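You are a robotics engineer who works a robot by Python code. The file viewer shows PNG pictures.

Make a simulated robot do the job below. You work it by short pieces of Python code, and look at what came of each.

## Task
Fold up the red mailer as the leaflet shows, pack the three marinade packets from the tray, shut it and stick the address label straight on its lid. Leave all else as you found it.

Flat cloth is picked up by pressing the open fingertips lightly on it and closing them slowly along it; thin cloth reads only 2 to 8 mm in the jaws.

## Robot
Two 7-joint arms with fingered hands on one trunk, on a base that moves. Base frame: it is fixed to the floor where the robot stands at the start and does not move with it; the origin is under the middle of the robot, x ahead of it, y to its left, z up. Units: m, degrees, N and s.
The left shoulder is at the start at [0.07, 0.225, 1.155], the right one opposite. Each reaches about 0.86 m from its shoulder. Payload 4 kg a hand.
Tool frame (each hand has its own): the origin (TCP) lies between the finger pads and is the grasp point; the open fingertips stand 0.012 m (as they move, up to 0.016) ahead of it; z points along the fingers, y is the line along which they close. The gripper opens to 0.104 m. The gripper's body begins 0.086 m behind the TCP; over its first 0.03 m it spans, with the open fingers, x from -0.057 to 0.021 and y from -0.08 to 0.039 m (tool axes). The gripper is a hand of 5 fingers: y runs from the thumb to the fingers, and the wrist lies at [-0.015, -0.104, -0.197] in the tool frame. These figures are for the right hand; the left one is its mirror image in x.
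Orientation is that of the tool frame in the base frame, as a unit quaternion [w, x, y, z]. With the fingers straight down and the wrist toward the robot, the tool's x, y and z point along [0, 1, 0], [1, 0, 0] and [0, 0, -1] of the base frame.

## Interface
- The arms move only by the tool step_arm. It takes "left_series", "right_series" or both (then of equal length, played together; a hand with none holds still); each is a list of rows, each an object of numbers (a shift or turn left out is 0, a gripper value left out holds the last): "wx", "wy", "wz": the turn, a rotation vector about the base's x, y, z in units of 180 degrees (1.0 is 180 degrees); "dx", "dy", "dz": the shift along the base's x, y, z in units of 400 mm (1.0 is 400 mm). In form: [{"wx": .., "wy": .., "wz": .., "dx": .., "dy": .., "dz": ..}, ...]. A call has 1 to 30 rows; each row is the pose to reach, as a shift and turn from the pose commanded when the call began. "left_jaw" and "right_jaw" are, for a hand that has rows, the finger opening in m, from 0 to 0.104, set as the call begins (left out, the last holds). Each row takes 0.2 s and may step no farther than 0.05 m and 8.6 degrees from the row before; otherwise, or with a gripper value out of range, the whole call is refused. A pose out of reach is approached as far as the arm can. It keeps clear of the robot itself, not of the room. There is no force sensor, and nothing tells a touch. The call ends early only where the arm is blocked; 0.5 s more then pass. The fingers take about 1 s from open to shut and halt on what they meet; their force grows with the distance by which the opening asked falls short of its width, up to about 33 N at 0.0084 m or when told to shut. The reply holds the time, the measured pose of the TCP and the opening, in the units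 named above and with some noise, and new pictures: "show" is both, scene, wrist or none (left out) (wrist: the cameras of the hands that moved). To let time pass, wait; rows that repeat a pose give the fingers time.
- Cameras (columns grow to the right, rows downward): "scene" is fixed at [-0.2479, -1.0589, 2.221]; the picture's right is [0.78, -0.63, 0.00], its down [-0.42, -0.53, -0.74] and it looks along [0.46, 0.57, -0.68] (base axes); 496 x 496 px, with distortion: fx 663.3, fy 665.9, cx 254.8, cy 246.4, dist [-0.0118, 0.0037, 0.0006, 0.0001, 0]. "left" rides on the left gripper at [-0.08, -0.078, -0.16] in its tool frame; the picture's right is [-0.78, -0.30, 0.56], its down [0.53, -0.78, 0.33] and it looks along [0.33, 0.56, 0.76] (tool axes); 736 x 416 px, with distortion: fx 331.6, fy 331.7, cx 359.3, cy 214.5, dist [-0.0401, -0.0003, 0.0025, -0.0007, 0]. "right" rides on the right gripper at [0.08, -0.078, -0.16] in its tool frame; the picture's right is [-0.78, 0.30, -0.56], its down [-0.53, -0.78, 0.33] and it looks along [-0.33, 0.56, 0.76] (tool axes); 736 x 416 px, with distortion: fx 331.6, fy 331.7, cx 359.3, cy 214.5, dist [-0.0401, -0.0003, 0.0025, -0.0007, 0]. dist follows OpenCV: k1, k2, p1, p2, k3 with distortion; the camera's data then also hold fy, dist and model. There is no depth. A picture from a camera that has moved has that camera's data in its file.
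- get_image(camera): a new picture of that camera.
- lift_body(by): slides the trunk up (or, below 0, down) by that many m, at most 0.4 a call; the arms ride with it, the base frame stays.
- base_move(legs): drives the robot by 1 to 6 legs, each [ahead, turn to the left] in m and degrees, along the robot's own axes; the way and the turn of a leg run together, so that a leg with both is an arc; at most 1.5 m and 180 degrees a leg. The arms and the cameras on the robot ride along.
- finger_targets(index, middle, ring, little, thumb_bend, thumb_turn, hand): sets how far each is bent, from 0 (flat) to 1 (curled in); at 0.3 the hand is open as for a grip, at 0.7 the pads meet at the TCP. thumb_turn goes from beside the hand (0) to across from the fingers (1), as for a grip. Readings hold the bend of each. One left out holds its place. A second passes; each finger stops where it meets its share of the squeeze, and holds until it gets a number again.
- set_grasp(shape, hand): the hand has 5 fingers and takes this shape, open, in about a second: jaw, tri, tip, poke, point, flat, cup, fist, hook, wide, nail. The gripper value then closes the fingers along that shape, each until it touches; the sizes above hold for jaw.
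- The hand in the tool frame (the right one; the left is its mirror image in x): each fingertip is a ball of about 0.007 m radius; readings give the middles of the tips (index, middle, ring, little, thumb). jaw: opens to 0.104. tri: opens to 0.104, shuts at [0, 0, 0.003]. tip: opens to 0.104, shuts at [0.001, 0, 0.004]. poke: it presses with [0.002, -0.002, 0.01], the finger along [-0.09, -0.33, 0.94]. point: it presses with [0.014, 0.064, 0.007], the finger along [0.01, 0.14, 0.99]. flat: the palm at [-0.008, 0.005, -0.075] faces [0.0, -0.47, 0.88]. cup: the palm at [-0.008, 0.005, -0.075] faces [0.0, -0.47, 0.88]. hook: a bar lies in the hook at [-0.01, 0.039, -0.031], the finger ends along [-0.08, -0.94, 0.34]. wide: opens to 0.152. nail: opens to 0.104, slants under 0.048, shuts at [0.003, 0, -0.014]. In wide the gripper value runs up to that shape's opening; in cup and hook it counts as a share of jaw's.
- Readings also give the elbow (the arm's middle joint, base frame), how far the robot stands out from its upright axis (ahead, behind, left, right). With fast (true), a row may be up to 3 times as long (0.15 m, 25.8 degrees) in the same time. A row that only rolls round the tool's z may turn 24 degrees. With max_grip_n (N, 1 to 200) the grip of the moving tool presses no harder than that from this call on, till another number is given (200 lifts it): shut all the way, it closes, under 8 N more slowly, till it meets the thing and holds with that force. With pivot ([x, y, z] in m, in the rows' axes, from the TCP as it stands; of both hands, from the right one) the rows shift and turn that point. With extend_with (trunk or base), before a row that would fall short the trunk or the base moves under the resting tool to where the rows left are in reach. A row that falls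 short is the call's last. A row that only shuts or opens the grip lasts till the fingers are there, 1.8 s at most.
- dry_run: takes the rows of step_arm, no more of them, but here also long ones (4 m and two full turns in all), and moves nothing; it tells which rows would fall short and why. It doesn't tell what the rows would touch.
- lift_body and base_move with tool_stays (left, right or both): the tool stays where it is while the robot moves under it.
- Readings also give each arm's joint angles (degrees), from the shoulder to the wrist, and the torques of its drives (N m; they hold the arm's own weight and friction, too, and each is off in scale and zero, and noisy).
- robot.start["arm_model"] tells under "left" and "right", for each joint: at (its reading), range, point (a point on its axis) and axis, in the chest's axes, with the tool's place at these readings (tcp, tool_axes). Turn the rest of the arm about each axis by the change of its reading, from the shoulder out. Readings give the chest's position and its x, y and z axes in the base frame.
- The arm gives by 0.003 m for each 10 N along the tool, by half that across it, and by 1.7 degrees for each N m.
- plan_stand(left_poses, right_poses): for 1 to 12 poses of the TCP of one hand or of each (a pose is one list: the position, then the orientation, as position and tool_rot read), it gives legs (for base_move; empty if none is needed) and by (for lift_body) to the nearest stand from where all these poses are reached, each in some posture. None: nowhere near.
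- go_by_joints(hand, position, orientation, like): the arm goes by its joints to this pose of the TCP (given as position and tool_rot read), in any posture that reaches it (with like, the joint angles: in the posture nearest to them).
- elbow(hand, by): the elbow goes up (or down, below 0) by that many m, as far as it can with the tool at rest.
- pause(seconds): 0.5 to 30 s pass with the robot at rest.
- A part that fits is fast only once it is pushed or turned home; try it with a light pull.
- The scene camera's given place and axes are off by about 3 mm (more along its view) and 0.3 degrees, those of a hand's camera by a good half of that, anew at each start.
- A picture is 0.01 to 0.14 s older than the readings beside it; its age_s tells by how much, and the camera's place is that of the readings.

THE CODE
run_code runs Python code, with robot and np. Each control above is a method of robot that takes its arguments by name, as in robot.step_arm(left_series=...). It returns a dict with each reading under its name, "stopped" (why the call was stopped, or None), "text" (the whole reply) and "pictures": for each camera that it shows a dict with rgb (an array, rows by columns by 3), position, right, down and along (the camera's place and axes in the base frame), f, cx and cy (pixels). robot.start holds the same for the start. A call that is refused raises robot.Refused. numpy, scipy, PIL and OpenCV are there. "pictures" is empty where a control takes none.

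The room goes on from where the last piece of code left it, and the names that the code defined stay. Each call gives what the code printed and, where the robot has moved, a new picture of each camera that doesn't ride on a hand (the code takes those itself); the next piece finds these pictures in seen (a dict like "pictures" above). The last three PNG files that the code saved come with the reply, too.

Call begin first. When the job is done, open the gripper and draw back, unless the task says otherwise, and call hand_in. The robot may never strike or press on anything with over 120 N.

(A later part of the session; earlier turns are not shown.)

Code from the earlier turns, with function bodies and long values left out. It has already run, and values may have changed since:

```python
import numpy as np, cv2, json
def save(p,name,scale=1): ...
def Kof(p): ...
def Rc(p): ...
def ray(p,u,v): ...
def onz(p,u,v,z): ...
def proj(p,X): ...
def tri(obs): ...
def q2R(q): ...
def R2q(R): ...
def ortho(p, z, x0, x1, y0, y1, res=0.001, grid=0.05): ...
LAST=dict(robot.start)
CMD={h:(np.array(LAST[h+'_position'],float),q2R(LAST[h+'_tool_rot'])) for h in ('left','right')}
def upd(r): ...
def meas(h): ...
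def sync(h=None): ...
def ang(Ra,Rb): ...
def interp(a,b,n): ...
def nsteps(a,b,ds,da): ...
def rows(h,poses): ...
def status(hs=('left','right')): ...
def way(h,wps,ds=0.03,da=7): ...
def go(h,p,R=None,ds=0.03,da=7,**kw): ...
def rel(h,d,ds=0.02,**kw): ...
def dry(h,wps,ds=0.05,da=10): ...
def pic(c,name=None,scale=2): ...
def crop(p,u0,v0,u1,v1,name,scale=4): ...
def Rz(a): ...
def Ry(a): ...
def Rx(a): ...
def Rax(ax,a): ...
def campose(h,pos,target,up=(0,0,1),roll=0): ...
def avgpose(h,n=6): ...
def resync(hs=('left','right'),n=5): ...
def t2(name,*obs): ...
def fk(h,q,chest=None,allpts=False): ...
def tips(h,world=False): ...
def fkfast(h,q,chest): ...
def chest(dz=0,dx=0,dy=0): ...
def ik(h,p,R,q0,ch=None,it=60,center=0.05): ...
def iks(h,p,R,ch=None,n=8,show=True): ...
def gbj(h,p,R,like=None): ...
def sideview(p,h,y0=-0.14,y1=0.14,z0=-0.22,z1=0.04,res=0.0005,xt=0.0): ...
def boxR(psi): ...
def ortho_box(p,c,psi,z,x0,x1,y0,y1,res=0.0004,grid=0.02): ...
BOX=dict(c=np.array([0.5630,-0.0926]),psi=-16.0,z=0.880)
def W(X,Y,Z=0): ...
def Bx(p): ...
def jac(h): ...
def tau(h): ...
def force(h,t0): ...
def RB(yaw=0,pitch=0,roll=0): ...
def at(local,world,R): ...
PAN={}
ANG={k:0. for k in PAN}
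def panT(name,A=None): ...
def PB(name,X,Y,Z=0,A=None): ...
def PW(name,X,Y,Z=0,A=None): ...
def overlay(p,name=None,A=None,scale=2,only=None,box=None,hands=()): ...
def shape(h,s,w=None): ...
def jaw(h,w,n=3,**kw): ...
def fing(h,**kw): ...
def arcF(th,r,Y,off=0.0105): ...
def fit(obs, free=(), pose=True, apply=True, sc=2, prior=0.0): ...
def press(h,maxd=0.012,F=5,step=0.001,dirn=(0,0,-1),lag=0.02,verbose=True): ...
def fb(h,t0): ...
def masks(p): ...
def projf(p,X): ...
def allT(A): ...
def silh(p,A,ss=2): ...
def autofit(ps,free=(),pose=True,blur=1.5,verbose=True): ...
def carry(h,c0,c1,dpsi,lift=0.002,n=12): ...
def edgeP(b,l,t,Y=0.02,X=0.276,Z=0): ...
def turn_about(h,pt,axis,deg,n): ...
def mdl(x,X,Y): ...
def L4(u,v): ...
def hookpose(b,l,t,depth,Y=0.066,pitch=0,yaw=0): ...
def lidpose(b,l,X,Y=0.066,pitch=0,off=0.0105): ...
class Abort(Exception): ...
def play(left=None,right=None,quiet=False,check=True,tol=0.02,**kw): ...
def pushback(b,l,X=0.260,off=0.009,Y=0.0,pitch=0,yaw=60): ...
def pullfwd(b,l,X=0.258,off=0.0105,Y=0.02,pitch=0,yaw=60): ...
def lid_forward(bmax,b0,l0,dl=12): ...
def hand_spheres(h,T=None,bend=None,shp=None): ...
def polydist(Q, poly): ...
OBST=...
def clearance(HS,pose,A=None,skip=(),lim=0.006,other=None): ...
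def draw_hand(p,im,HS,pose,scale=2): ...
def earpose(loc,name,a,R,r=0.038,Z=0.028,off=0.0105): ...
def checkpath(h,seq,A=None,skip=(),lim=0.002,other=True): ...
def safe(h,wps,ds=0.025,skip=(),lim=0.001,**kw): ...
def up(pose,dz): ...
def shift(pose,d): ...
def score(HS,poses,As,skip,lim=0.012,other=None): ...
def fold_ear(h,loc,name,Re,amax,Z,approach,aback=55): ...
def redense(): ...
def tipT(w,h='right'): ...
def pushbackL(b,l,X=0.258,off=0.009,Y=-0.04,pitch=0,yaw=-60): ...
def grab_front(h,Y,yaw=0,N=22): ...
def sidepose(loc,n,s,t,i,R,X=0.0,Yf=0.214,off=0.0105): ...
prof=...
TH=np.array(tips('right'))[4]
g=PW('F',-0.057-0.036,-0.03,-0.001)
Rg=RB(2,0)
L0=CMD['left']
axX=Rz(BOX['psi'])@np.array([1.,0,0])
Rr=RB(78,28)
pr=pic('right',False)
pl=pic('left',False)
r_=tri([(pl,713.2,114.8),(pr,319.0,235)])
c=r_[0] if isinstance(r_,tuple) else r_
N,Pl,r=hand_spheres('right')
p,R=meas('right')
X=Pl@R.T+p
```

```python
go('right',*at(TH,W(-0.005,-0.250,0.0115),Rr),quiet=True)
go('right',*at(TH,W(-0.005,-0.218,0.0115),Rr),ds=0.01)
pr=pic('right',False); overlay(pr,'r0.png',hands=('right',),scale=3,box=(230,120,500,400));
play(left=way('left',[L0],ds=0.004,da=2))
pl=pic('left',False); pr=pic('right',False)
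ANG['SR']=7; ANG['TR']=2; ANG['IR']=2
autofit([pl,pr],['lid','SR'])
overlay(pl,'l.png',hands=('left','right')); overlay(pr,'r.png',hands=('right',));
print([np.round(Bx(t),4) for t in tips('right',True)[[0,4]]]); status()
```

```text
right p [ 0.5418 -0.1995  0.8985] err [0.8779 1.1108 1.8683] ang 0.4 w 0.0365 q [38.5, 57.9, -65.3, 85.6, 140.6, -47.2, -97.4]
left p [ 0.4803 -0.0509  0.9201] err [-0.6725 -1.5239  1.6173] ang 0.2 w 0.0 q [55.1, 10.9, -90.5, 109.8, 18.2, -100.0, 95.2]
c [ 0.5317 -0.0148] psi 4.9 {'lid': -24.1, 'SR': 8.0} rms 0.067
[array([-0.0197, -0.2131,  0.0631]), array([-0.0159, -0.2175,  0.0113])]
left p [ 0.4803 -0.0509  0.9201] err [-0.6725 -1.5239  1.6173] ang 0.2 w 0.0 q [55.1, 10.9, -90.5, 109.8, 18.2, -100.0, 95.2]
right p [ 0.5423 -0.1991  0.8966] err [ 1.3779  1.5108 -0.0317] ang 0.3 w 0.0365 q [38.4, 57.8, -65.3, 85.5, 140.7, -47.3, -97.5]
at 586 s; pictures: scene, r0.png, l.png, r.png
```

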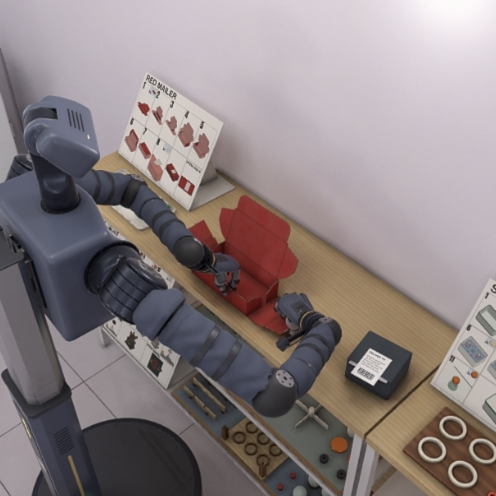

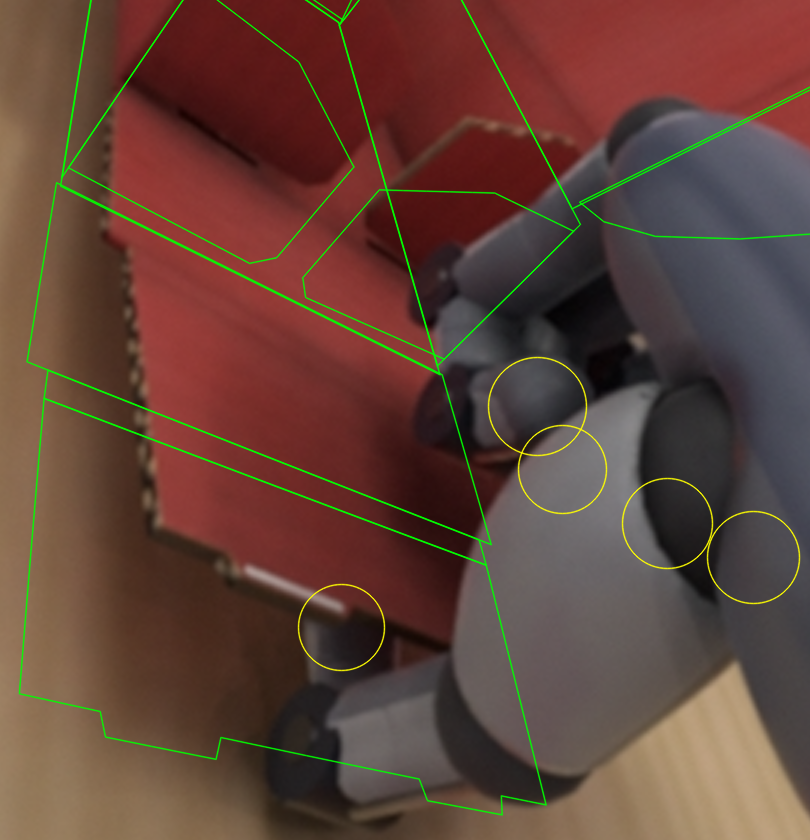

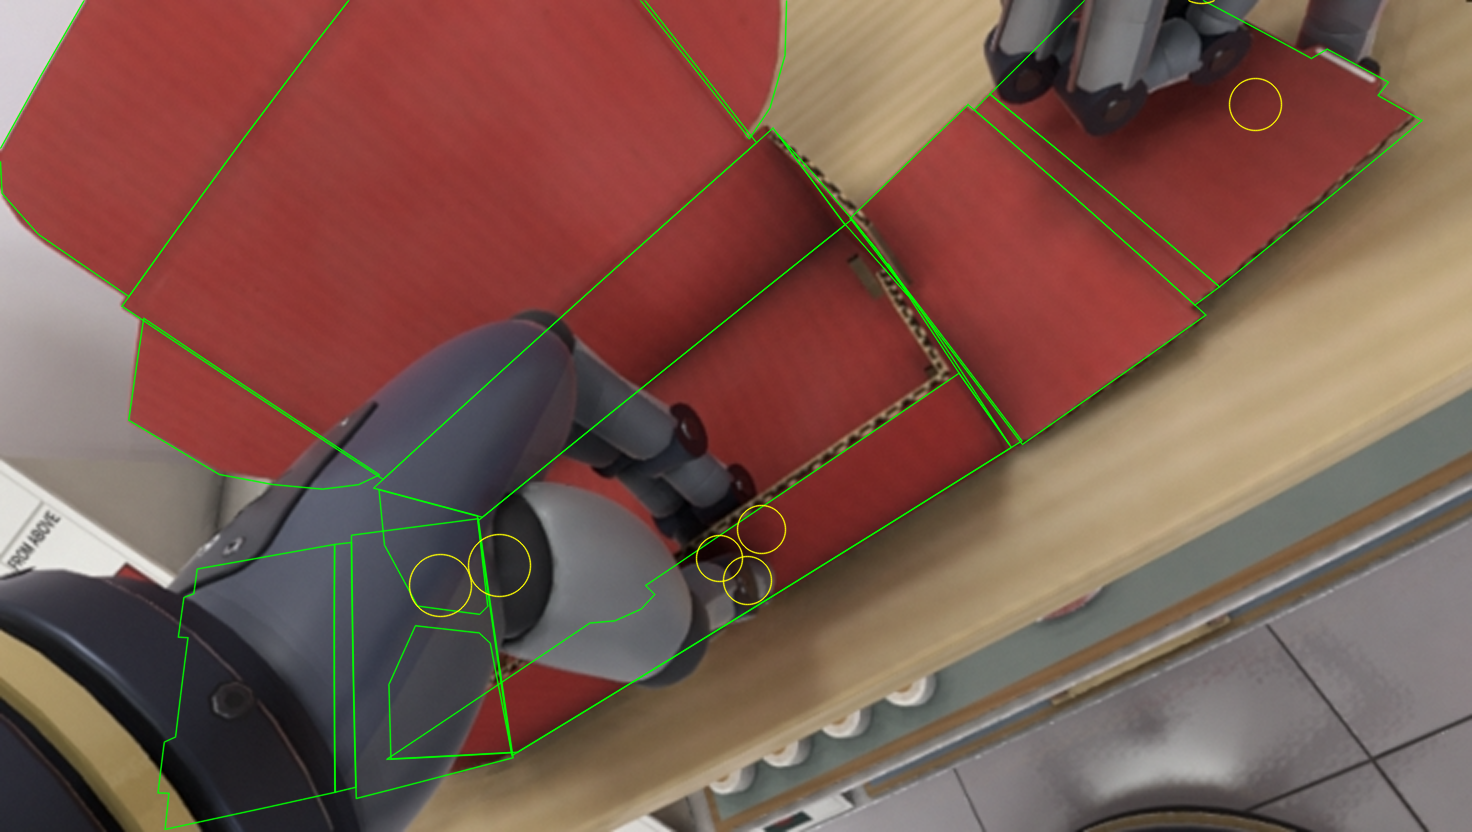

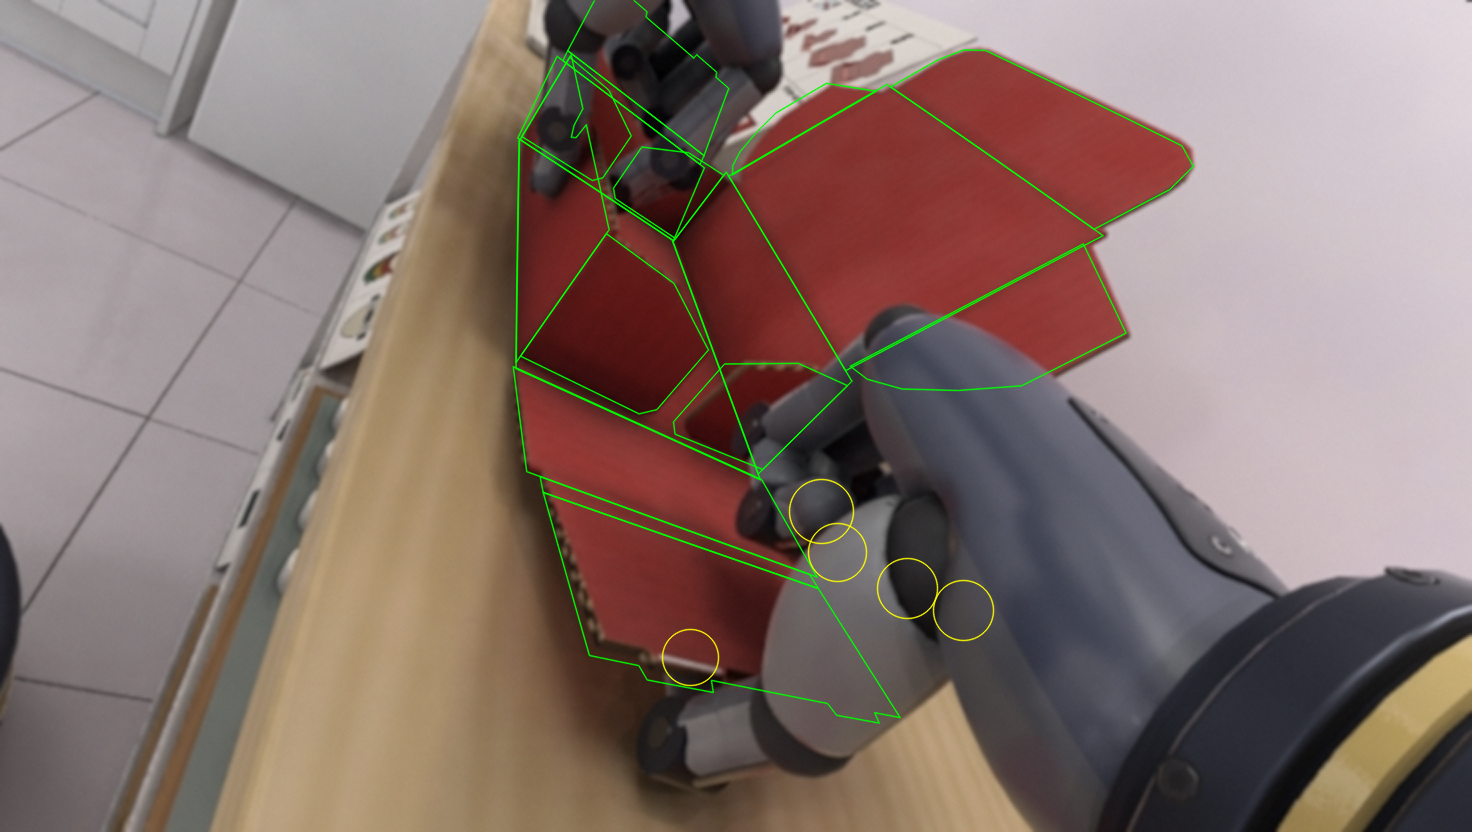

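```python
press('left',maxd=0.007,F=5)
seq=[];As=[]
for s,t,i,pit,X in prof:
    ps_,A=sidepose(TH,'R',s,t,i,RB(78+ (0 if s<50 else 4),pit),X=X); seq.append(ps_); As.append(A)
print(checkpath('right',seq,As,skip=(('thumb_d','IR'),),lim=0.012))
print(dry('right',way('right',seq,0.02)) if False else '')
for p_ in seq: print(np.round(Bx(p_[0]+p_[1]@TH),4))
```

```text
press left [(0.3, -0.5), (4.2, 0.4), (7.1, 2.1)] tipsZ [0.0316 0.0333 0.1015 0.108  0.0348]
{('thumb_m', 'IR'): (-2.9, 0), ('thumb_p', 'IR'): (5.0, 1), ('thumb_d', 'table'): (8.3, 0), ('thumb_m', 'table'): (7.8, 0)}

[-0.018  -0.2139  0.0151]
[-0.016  -0.2102  0.0319]
[-0.012  -0.2019  0.0509]
[-0.008  -0.1907  0.0666]
[-0.004  -0.1768  0.08  ]
[ 0.     -0.162   0.0899]
[ 0.004  -0.1456  0.097 ]
[ 0.008  -0.1283  0.1012]
[ 0.01   -0.114   0.1024]
at 588 s; pictures: scene
```

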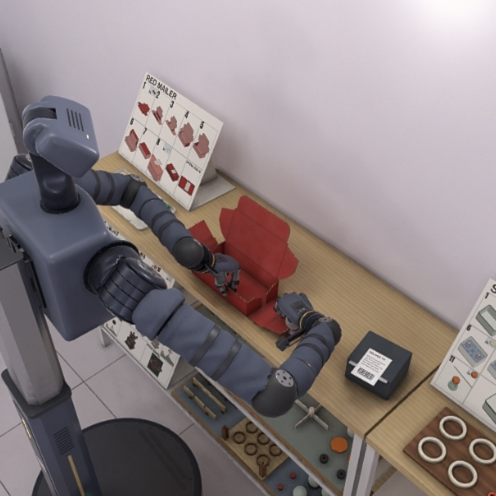

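```python
seq[0]=sidepose(TH,'R',12,3,3,RB(78,28),X=-0.012,Yf=0.218)[0]
seq[1]=sidepose(TH,'R',20,5,5,RB(78,28),X=-0.012,Yf=0.216)[0]
play(right=way('right',seq[:5],0.012))
pl=pic('left',False); overlay(pl,'l0.png',A=As[4],hands=('right',));
play(right=way('right',seq[5:],0.012))
pl=pic('left',False); pr=pic('right',False)
ANG.update(As[-1])
overlay(pl,'l.png',hands=('right',)); overlay(pr,'r.png',hands=('right',));
print(PAN['IR'][3],PAN['TR'][3],PAN['SR'][3], PAN['eFR'][3])
```

```text
right p [ 0.5455 -0.1544  0.9655] err [0.3946 1.6264 0.3312] ang 0.3 w 0.0369 q [48.4, 55.9, -67.4, 90.6, 135.3, -52.1, -86.7]
right p [ 0.5536 -0.0947  0.9949] err [-0.0867 -1.4486  1.2856] ang 0.4 w 0.0365 q [46.6, 49.9, -64.3, 90.7, 141.0, -49.1, -88.9]
[(-0.054, -0.177), (0.054, -0.177), (0.052, -0.231), (0.04, -0.231), (0.039, -0.2345), (0.021, -0.2345), (0.02, -0.231), (-0.02, -0.231), (-0.021, -0.2345), (-0.039, -0.2345), (-0.04, -0.231), (-0.052, -0.231)] [(-0.054, -0.17), (0.054, -0.17), (0.054, -0.177), (-0.054, -0.177)] [(-0.058, -0.113), (0.058, -0.113), (0.058, -0.17), (-0.058, -0.17)] [(-0.06, -0.11), (-0.06, -0.158), (-0.065, -0.1625), (-0.096, -0.1625), (-0.11, -0.137), (-0.112, -0.11)]
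at 592 s; pictures: scene, l0.png, l.png, r.png
```

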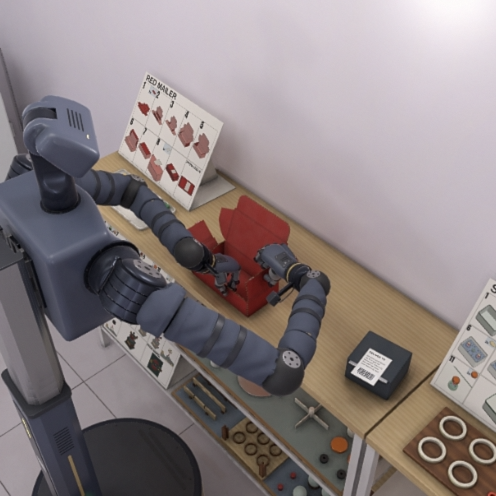

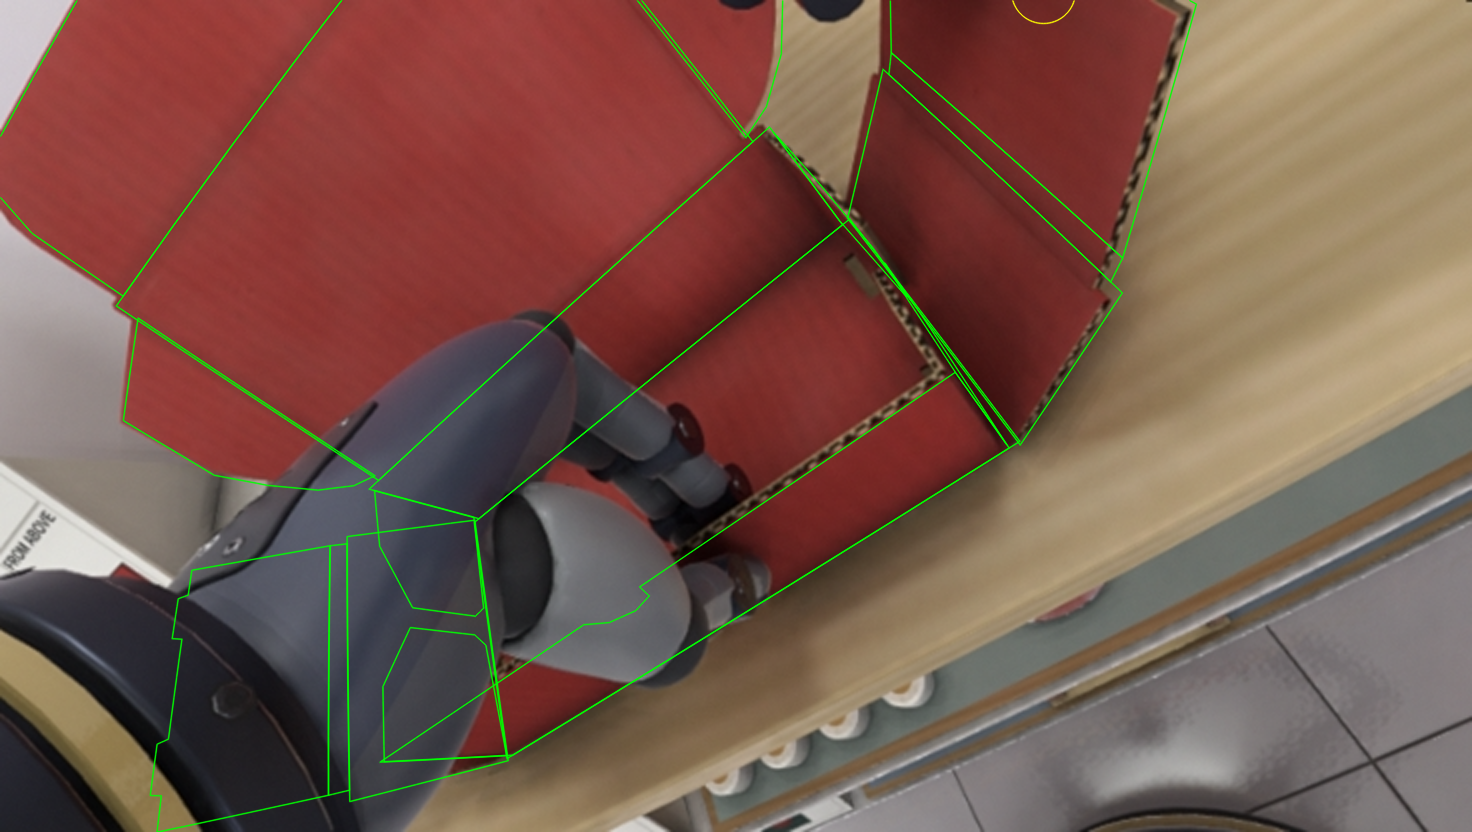

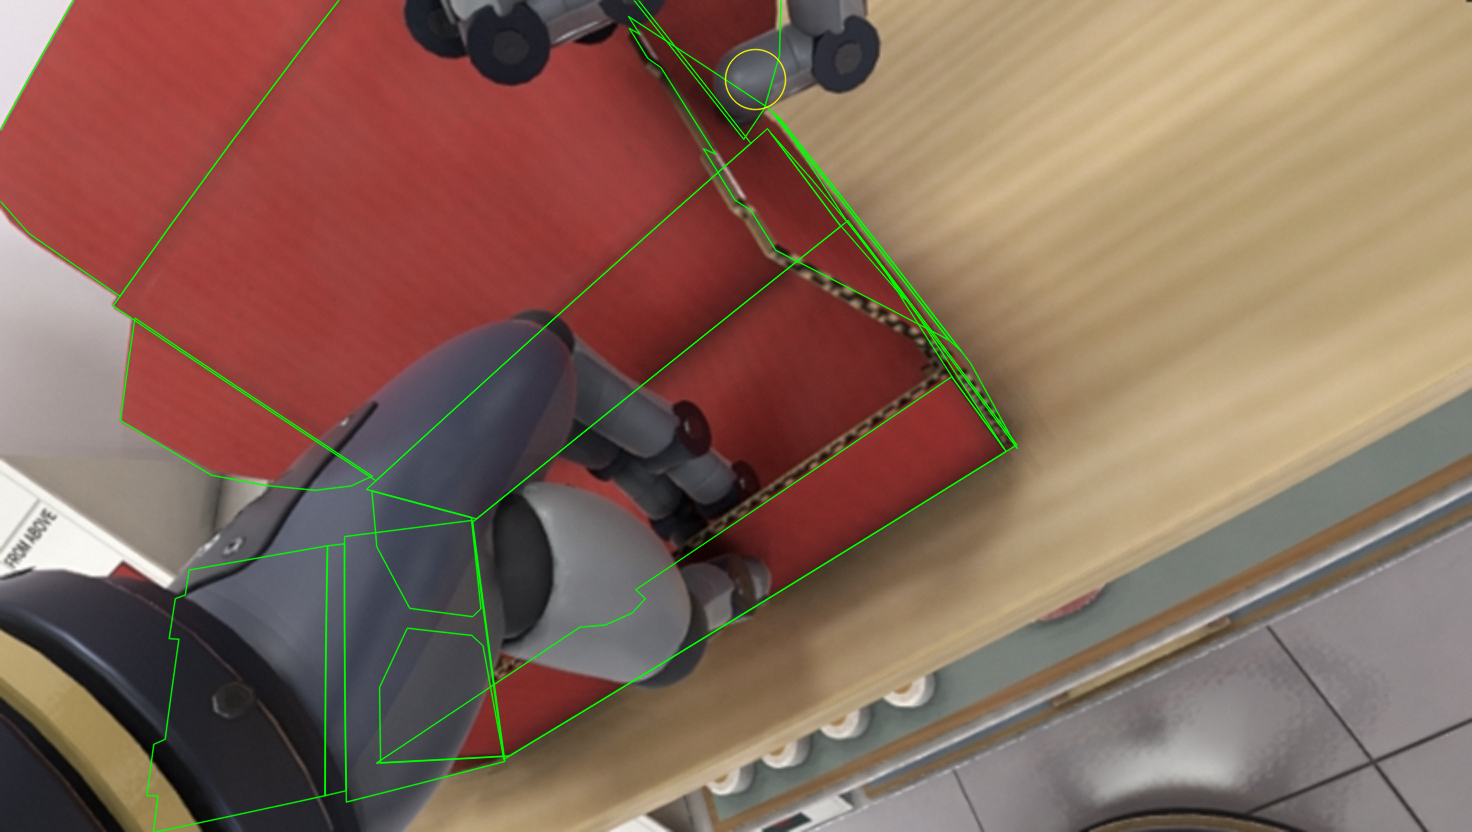

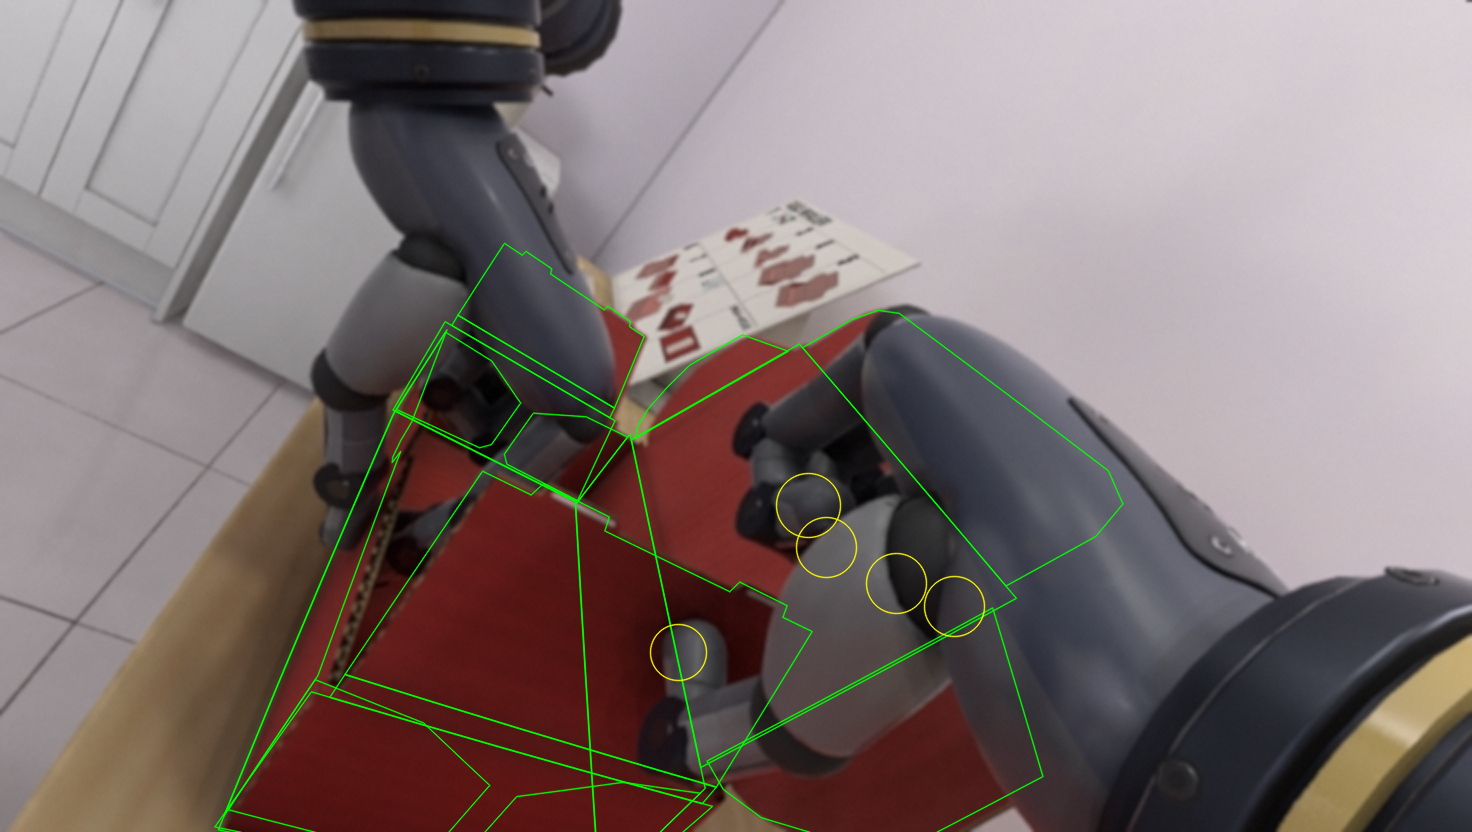

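```python
back=[sidepose(TH,'R',s,t,t,RB(80,p_),X=0.004)[0] for s,t,p_ in ((80,6,35),(70,4,32),(60,2,30),(50,0,28),(40,0,28))]
play(right=way('right',back,0.015))
ANG.update(SR=52,TR=2,IR=0)
go('right',*at(TH,W(0.0,-0.25,0.11),RB(80,28)),ds=0.02)
rel('left',[0,0,0.004],quiet=True)
jaw('left',0.04)
pl=pic('left',False); pr=pic('right',False)
autofit([pl,pr],['lid','SR','IR','F'])
overlay(pl,'l.png'); overlay(pr,'r.png',hands=('right',));
```

```text
right p [ 0.5581 -0.1741  0.9429] err [2.0761 1.5634 0.8902] ang 0.3 w 0.0365 q [46.1, 55.2, -66.3, 85.5, 137.1, -53.2, -90.8]
right p [ 0.5574 -0.2272  0.9959] err [0.8878 1.4925 0.7683] ang 0.3 w 0.0365 q [49.7, 62.3, -64.2, 86.7, 140.6, -60.2, -89.5]
c [ 0.5317 -0.0137] psi 4.9 {'lid': -23.5, 'SR': 47.4, 'IR': -1.1, 'F': 89.2} rms 0.082
at 598 s; pictures: scene, l.png, r.png
```

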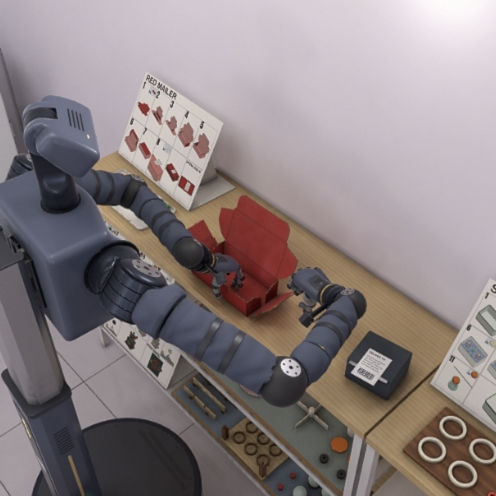

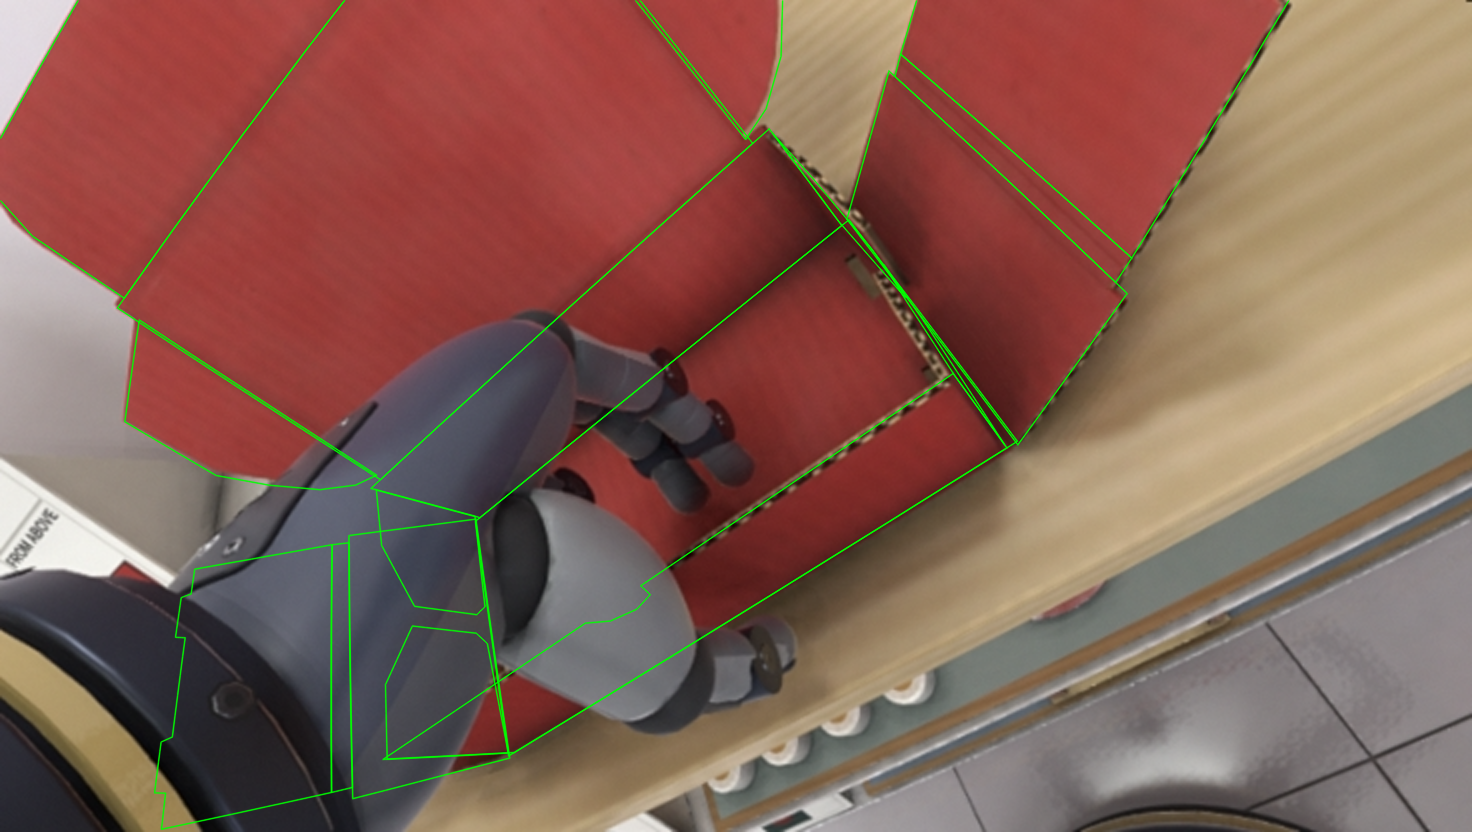

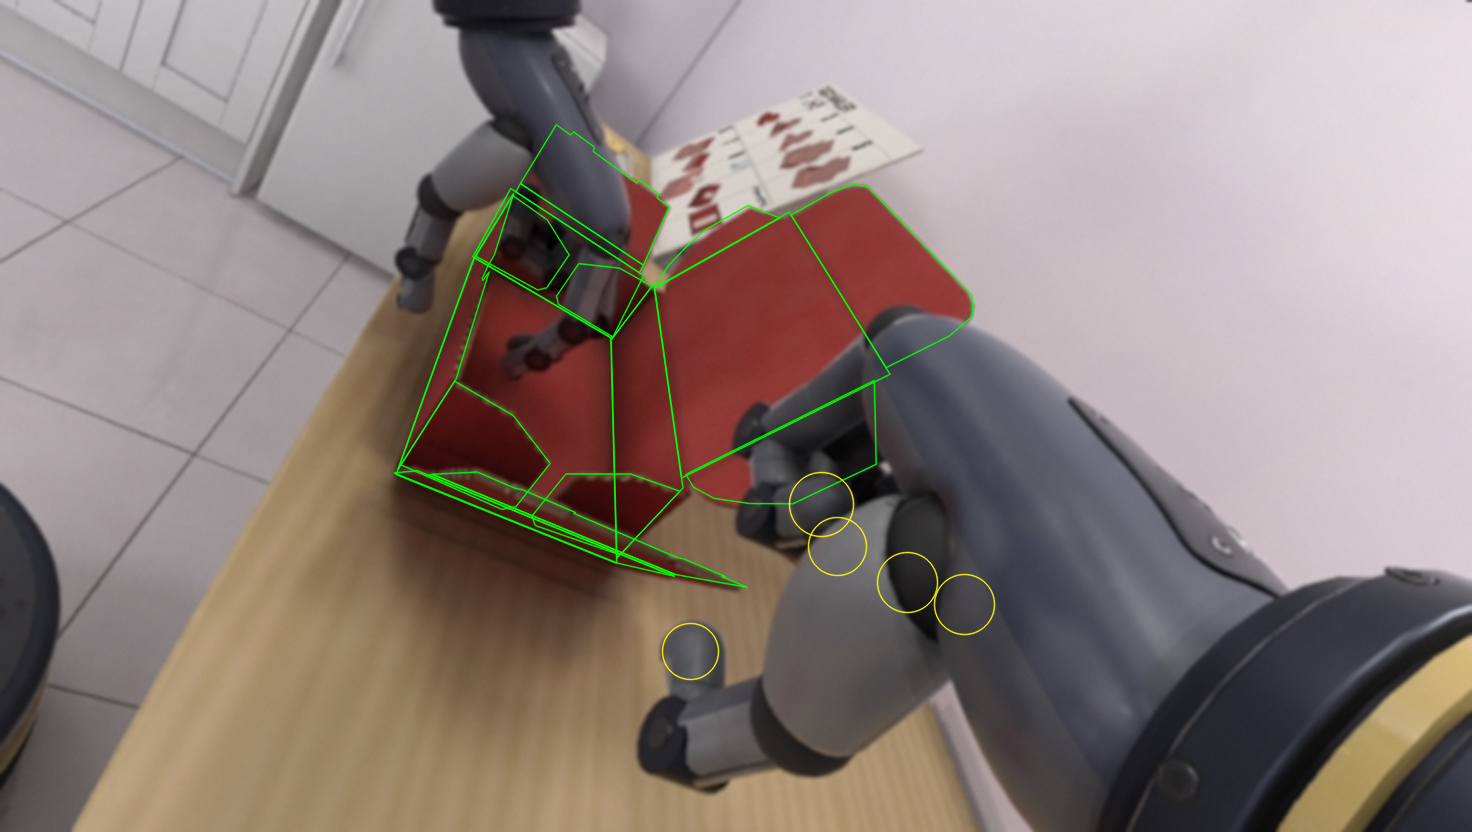

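```python
ANG['F']=88.5
rel('right',[0,-0.01,0.02],quiet=True)
shape('right','tri',0.048); TR48=np.array(tips('right')); print(TR48)
def rollpose(n,s,t,i,pit,w,r=0.037,X=0.0,yaw=88,off=0.0095):
    sy=1 if n=='L' else -1
    loc=np.array([0.003*sy,w/2+0.0072,0.003])
    return sidepose(loc,n,s,t,i,RB(-sy*yaw,pit),X=X,Yf=0.177+r,off=off)
def uz(n,p):
    b=Bx(p); sy=1 if n=='L' else -1
    return np.round([b[0],0.113-sy*b[1],b[2]],4)
ph1=[(38,0,0,40,0.044,70),(47,0,0,42,0.044,72),(58,5,5,45,0.042,76),(70,8,8,48,0.040,80),(80,9,9,50,0.038,84),(89,10,10,52,0.037,86),(90,19,19,53,0.037,88),(90,27,27,51,0.037,88)]
HS=hand_spheres('right')
for s,t,i,pit,r,yw in ph1:
    ps_,A=rollpose('R',s,t,i,pit,0.048,r,yaw=yw)
    print(s,t,'thumb',uz('R',ps_[0]+ps_[1]@TR48[4]),'wrist',np.round(ps_[0]+ps_[1]@np.array([-0.015,-0.104,-0.197]),3),clearance(HS,ps_,A,lim=0.008))
print(OBST.keys())
for X in (-0.004,0.002,0.008):
  for w in (0.02,0.03):
    HSl=hand_spheres('left',tipT(w,'left'))
    print(X,w,clearance(HSl,(W(X,0.035,0.012),RB(0,0)),lim=0.012,skip=(('*','base'),('*','table'))))
```

```text
[[ 0.0077  0.0305  0.004 ]
 [-0.0094  0.0319  0.0036]
 [-0.0252 -0.0073 -0.0551]
 [-0.0351 -0.0084 -0.062 ]
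 [-0.0012 -0.0319  0.0027]]
38 0 thumb [-0.0183 -0.1359  0.0187] wrist [ 0.5   -0.444  1.008] {('middle_d', 'IR'): -6.5, ('index_m', 'IR'): -6.0, ('index_d', 'IR'): -7.4, ('middle_m', 'IR'): -3.1, ('wrist', 'printer'): 5.7}
47 0 thumb [-0.0163 -0.1248  0.0305] wrist [ 0.506 -0.437  1.013] {('middle_d', 'IR'): -4.9, ('index_m', 'IR'): -4.6, ('index_d', 'IR'): -6.7, ('middle_m', 'IR'): -1.6}
58 5 thumb [-0.0126 -0.101   0.0456] wrist [ 0.52  -0.42   1.018] {('middle_d', 'IR'): -0.9, ('index_m', 'IR'): -1.1, ('index_d', 'IR'): -2.3, ('middle_m', 'IR'): 0.5}
70 8 thumb [-0.0091 -0.0747  0.053 ] wrist [ 0.535 -0.399  1.016] {('middle_d', 'IR'): -0.3, ('index_m', 'IR'): 4.4, ('index_d', 'IR'): -2.9, ('middle_m', 'IR'): 4.6}
80 9 thumb [-0.0061 -0.0545  0.0539] wrist [ 0.55  -0.381  1.01 ] {('middle_m', 'IR'): 7.8, ('index_d', 'IR'): -2.8, ('middle_d', 'IR'): -1.2}
89 10 thumb [-0.0045 -0.0357  0.0524] wrist [ 0.557 -0.364  1.001] {('index_d', 'IR'): -3.0, ('middle_d', 'IR'): -1.7}
90 19 thumb [-0.0031 -0.0206  0.0484] wrist [ 0.564 -0.349  0.994] {('index_d', 'IR'): -3.2, ('middle_d', 'IR'): -2.2}
90 27 thumb [-0.0032 -0.0123  0.0438] wrist [ 0.563 -0.338  0.996] {('thumb_d', 'eBR'): 3.9, ('thumb_d', 'eFR'): 1.1, ('thumb_d', 'SR'): 0.1, ('index_d', 'IR'): -3.4, ('middle_d', 'IR'): -2.2}
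dict_keys(['printer', 'leaflet'])
-0.004 0.02 {('thumb_m', 'F'): 7.8, ('thumb_p', 'F'): 5.3, ('index_p', 'B'): 11.3, ('index_m', 'B'): 11.8}
-0.004 0.03 {('thumb_m', 'F'): 7.4, ('thumb_p', 'F'): 5.3, ('index_p', 'B'): 7.7, ('index_m', 'B'): 8.2, ('index_p', 'lid'): 9.3, ('index_m', 'lid'): 10.8}
0.002 0.02 {('thumb_p', 'F'): 10.6, ('middle_p', 'B'): 11.0, ('middle_m', 'B'): 11.7, ('index_p', 'B'): 5.3, ('index_m', 'B'): 5.8, ('middle_p', 'lid'): 11.0, ('index_p', 'lid'): 6.8, ('index_m', 'lid'): 9.3}
0.002 0.03 {('thumb_p', 'F'): 10.6, ('middle_p', 'B'): 11.0, ('middle_m', 'B'): 11.7, ('index_p', 'B'): 1.7, ('index_m', 'B'): 2.2, ('middle_p', 'lid'): 11.0, ('index_p', 'lid'): 3.6, ('index_m', 'lid'): 6.1}
0.008 0.02 {('middle_p', 'B'): 5.0, ('little_m', 'B'): 11.6, ('ring_m', 'B'): 10.9, ('ring_p', 'B'): 9.7, ('little_p', 'B'): 11.1, ('middle_m', 'B'): 5.7, ('index_m', 'B'): -0.1, ('index_p', 'B'): -0.6, ('middle_p', 'lid'): 5.1, ('ring_p', 'lid'): 9.7, ('little_p', 'lid'): 11.7, ('middle_m', 'lid'): 11.4, ('index_m', 'lid'): 5.1, ('index_p', 'lid'): 1.1}
0.008 0.03 {('middle_p', 'B'): 5.0, ('little_m', 'B'): 11.6, ('ring_m', 'B'): 10.9, ('index_d', 'B'): 10.9, ('ring_p', 'B'): 9.7, ('little_p', 'B'): 11.1, ('middle_m', 'B'): 5.7, ('index_m', 'B'): -3.8, ('index_p', 'B'): -4.3, ('middle_p', 'lid'): 5.1, ('ring_p', 'lid'): 9.7, ('little_p', 'lid'): 11.7, ('middle_m', 'lid'): 11.4, ('index_m', 'lid'): 2.6, ('index_p', 'lid'): -1.8}
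at 603 s; pictures: scene
```

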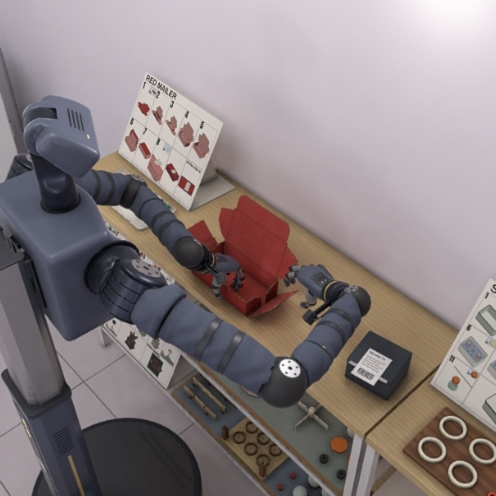

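```python
safe('left',[(CMD['left'][0]+[0,0,0.045],None)],ds=0.02,quiet=True)
jaw('left',0.02,max_grip_n=200)
Rg=RB(0,0)
safe('left',[(W(-0.003,0.035,0.085),Rg),(W(-0.003,0.035,0.017),Rg)],ds=0.02)
press('left',maxd=0.014,F=13)
pl=pic('left',False); pr=pic('right',False)
autofit([pl,pr],['lid','SR','F'])
overlay(pl,'l.png'); overlay(pr,'r.png',hands=('right',));
```

```text
left p [0.5255 0.0209 0.8993] err [-0.2087 -0.0695 -0.2   ] ang 0.2 w 0.0199 q [54.5, 22.7, -88.3, 109.7, 18.1, -90.6, 91.2]
press left [(-1.0, 0.8), (0.2, 2.3), (-0.1, 0.7), (0.7, 1.0), (1.8, 2.0), (2.8, 2.9), (6.6, 4.1), (9.1, 3.7), (10.8, 4.5), (10.8, 7.5), (11.6, 8.5), (12.8, 7.0), (14.4, 8.6)] tipsZ [0.008  0.0091 0.0681 0.0743 0.0101]
c [ 0.5318 -0.0153] psi 4.5 {'lid': -22.5, 'SR': 47.4, 'F': 88.5} rms 0.122
at 615 s; pictures: scene, l.png, r.png
```

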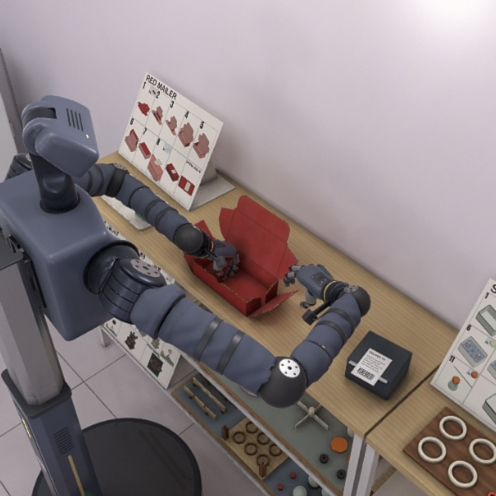

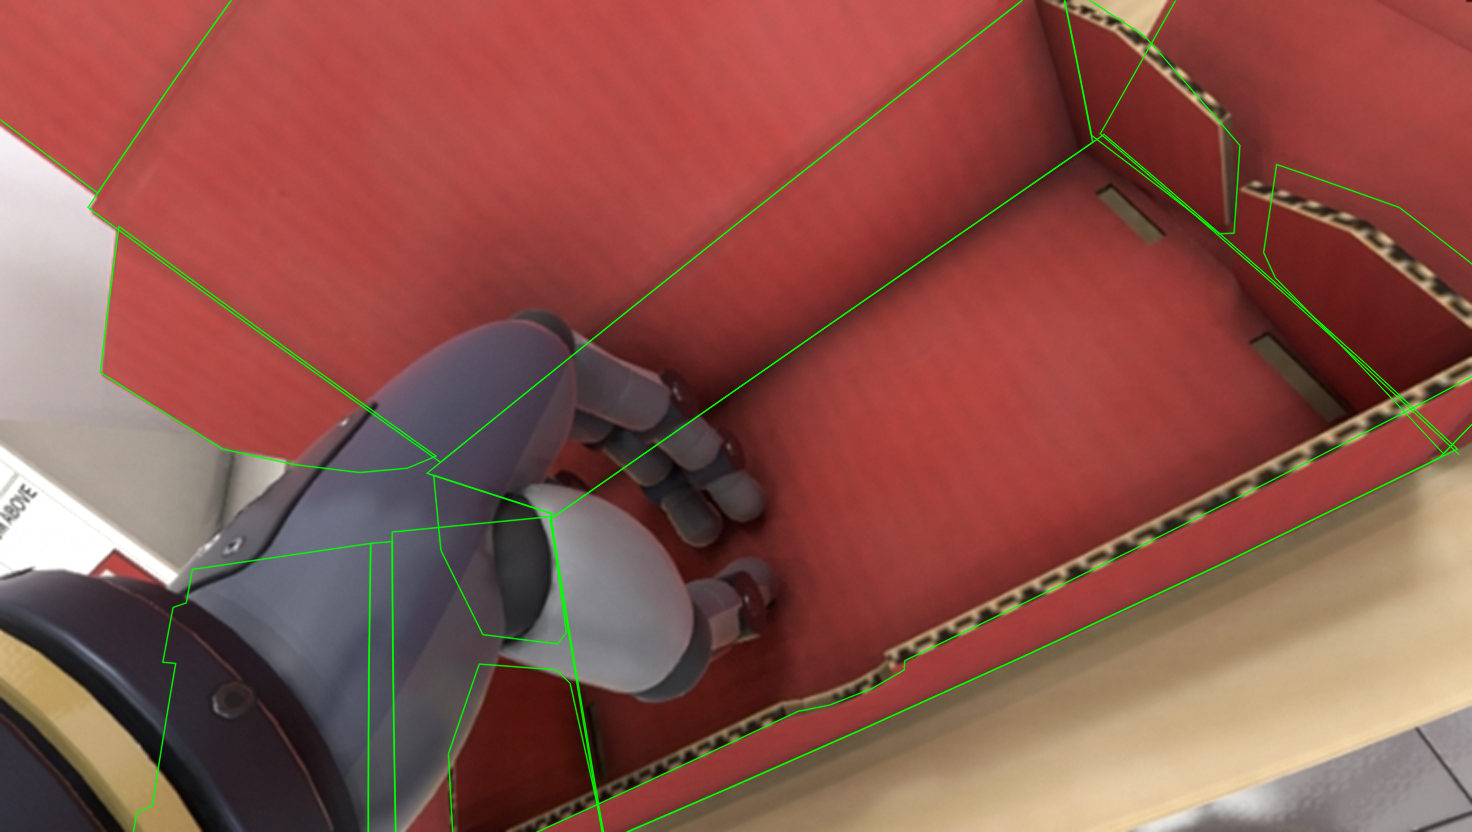

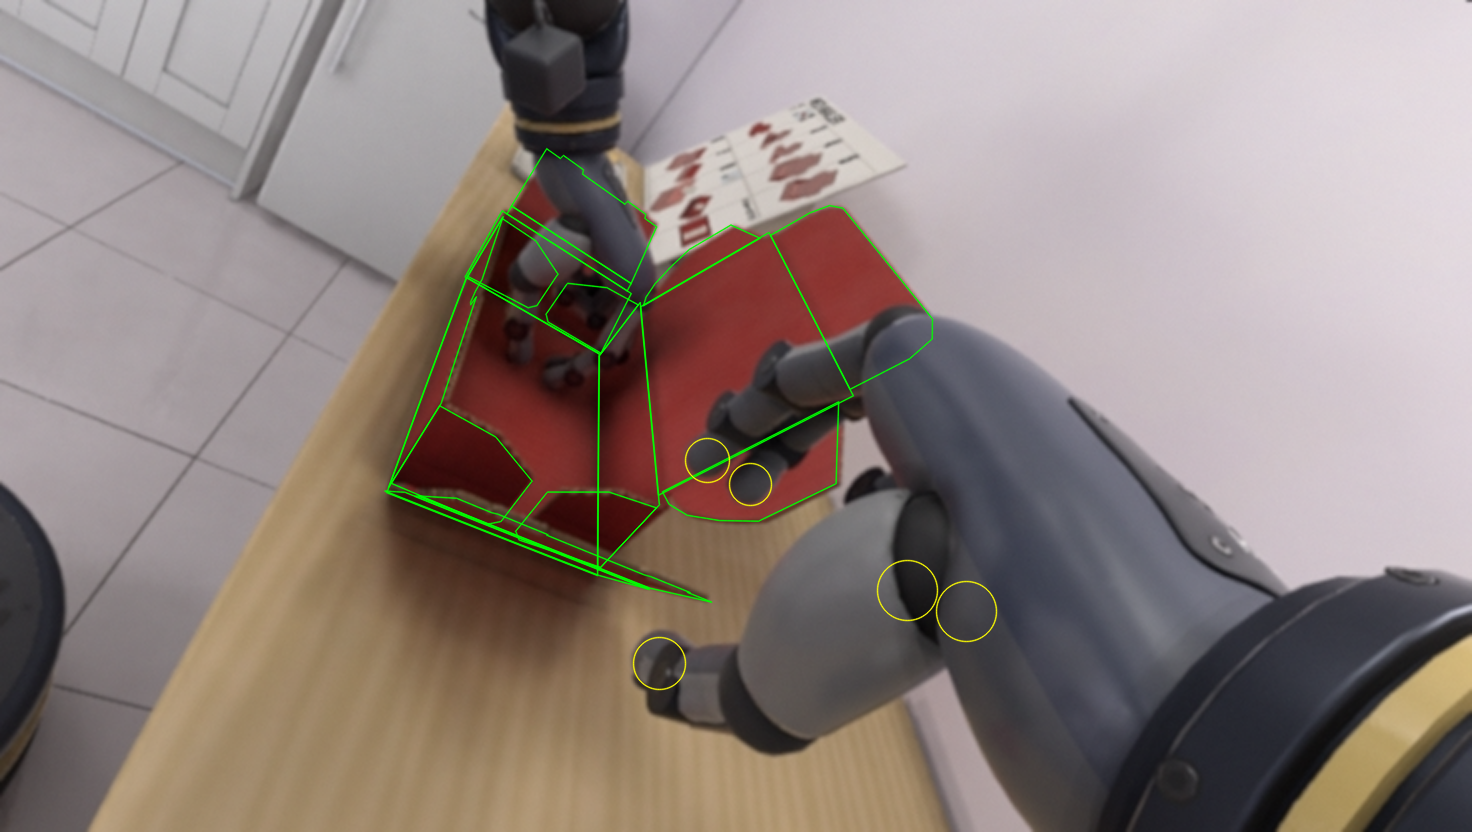

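```python
def UW(n,X,u,Z):
    sy=1 if n=='L' else -1
    return W(X,sy*(0.113-u),Z)
FT=np.array([-0.002,0.0312,0.003])
ph1=[(38,0,0,35,0.046,60),(47,0,0,38,0.046,63),(58,5,5,43,0.043,70),(70,8,8,48,0.040,78),(80,9,9,50,0.038,84),(89,10,10,52,0.037,86),(90,19,19,53,0.037,88),(90,27,27,51,0.037,88)]
S1=[rollpose('R',s,t,i,pit,0.048,r,yaw=yw,off=0.011) for s,t,i,pit,r,yw in ph1]
appr=[at(FT,UW('R',-0.005,-0.118,0.125),RB(60,28)),at(FT,UW('R',-0.005,-0.115,0.065),RB(60,33))]
print(checkpath('right',way('right',appr,0.006,3),lim=0.012))
print(checkpath('right',[s[0] for s in S1],[s[1] for s in S1],skip=(('*','IR'),),lim=0.015))
print(dry('right',way('right',appr+[s[0] for s in S1],0.03)))
```

```text
{}
{('wrist', 'printer'): (13.6, 3), ('thumb_d', 'eBR'): (5.9, 7), ('thumb_d', 'eFR'): (2.0, 7), ('thumb_d', 'SR'): (0.9, 7), ('thumb_d', 'TR'): (8.9, 7)}
every row is in reach
right fingertips at the last pose, as now bent (base frame): [[0.528, -0.1, 0.976], [0.545, -0.099, 0.976], [0.564, -0.168, 0.984], [0.576, -0.174, 0.987], [0.538, -0.141, 0.928]]
at 615 s; pictures: scene
```

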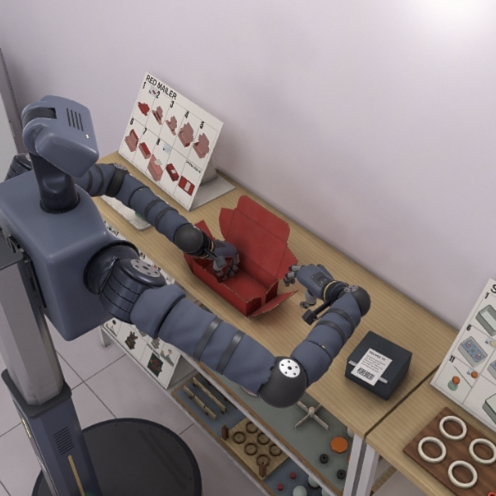

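```python
play(right=way('right',appr,0.02))
print(LAST.get('right_elbow'))
play(right=way('right',[s[0] for s in S1[:3]],0.012))
ps=pic('scene',False); crop(ps,200,230,420,420,'s0.png',4)
play(right=way('right',[s[0] for s in S1[3:7]],0.010))
pl=pic('left',False); pr=pic('right',False)
ANG.update(S1[6][1])
overlay(pl,'l.png',hands=('right',)); overlay(pr,'r.png',hands=('right',));
```

```text
right p [ 0.5304 -0.2646  0.9329] err [-0.6019  2.6334 -0.1233] ang 0.4 w 0.0474 q [21.1, 69.0, -49.1, 93.0, 153.5, -40.4, -103.5]
[0.1949, -0.5282, 1.1736]
right p [ 0.5366 -0.21    0.9534] err [ 0.7244  0.6282 -0.3397] ang 0.6 w 0.0474 q [17.8, 56.6, -36.9, 88.1, 145.7, -54.4, -100.9]
right p [ 0.5374 -0.1335  0.9576] err [ 0.0445 -0.5932 -1.3353] ang 0.5 w 0.0484 q [29.0, 40.2, -41.7, 72.6, 142.8, -75.0, -102.7]
at 622 s; pictures: scene, s0.png, l.png, r.png
```

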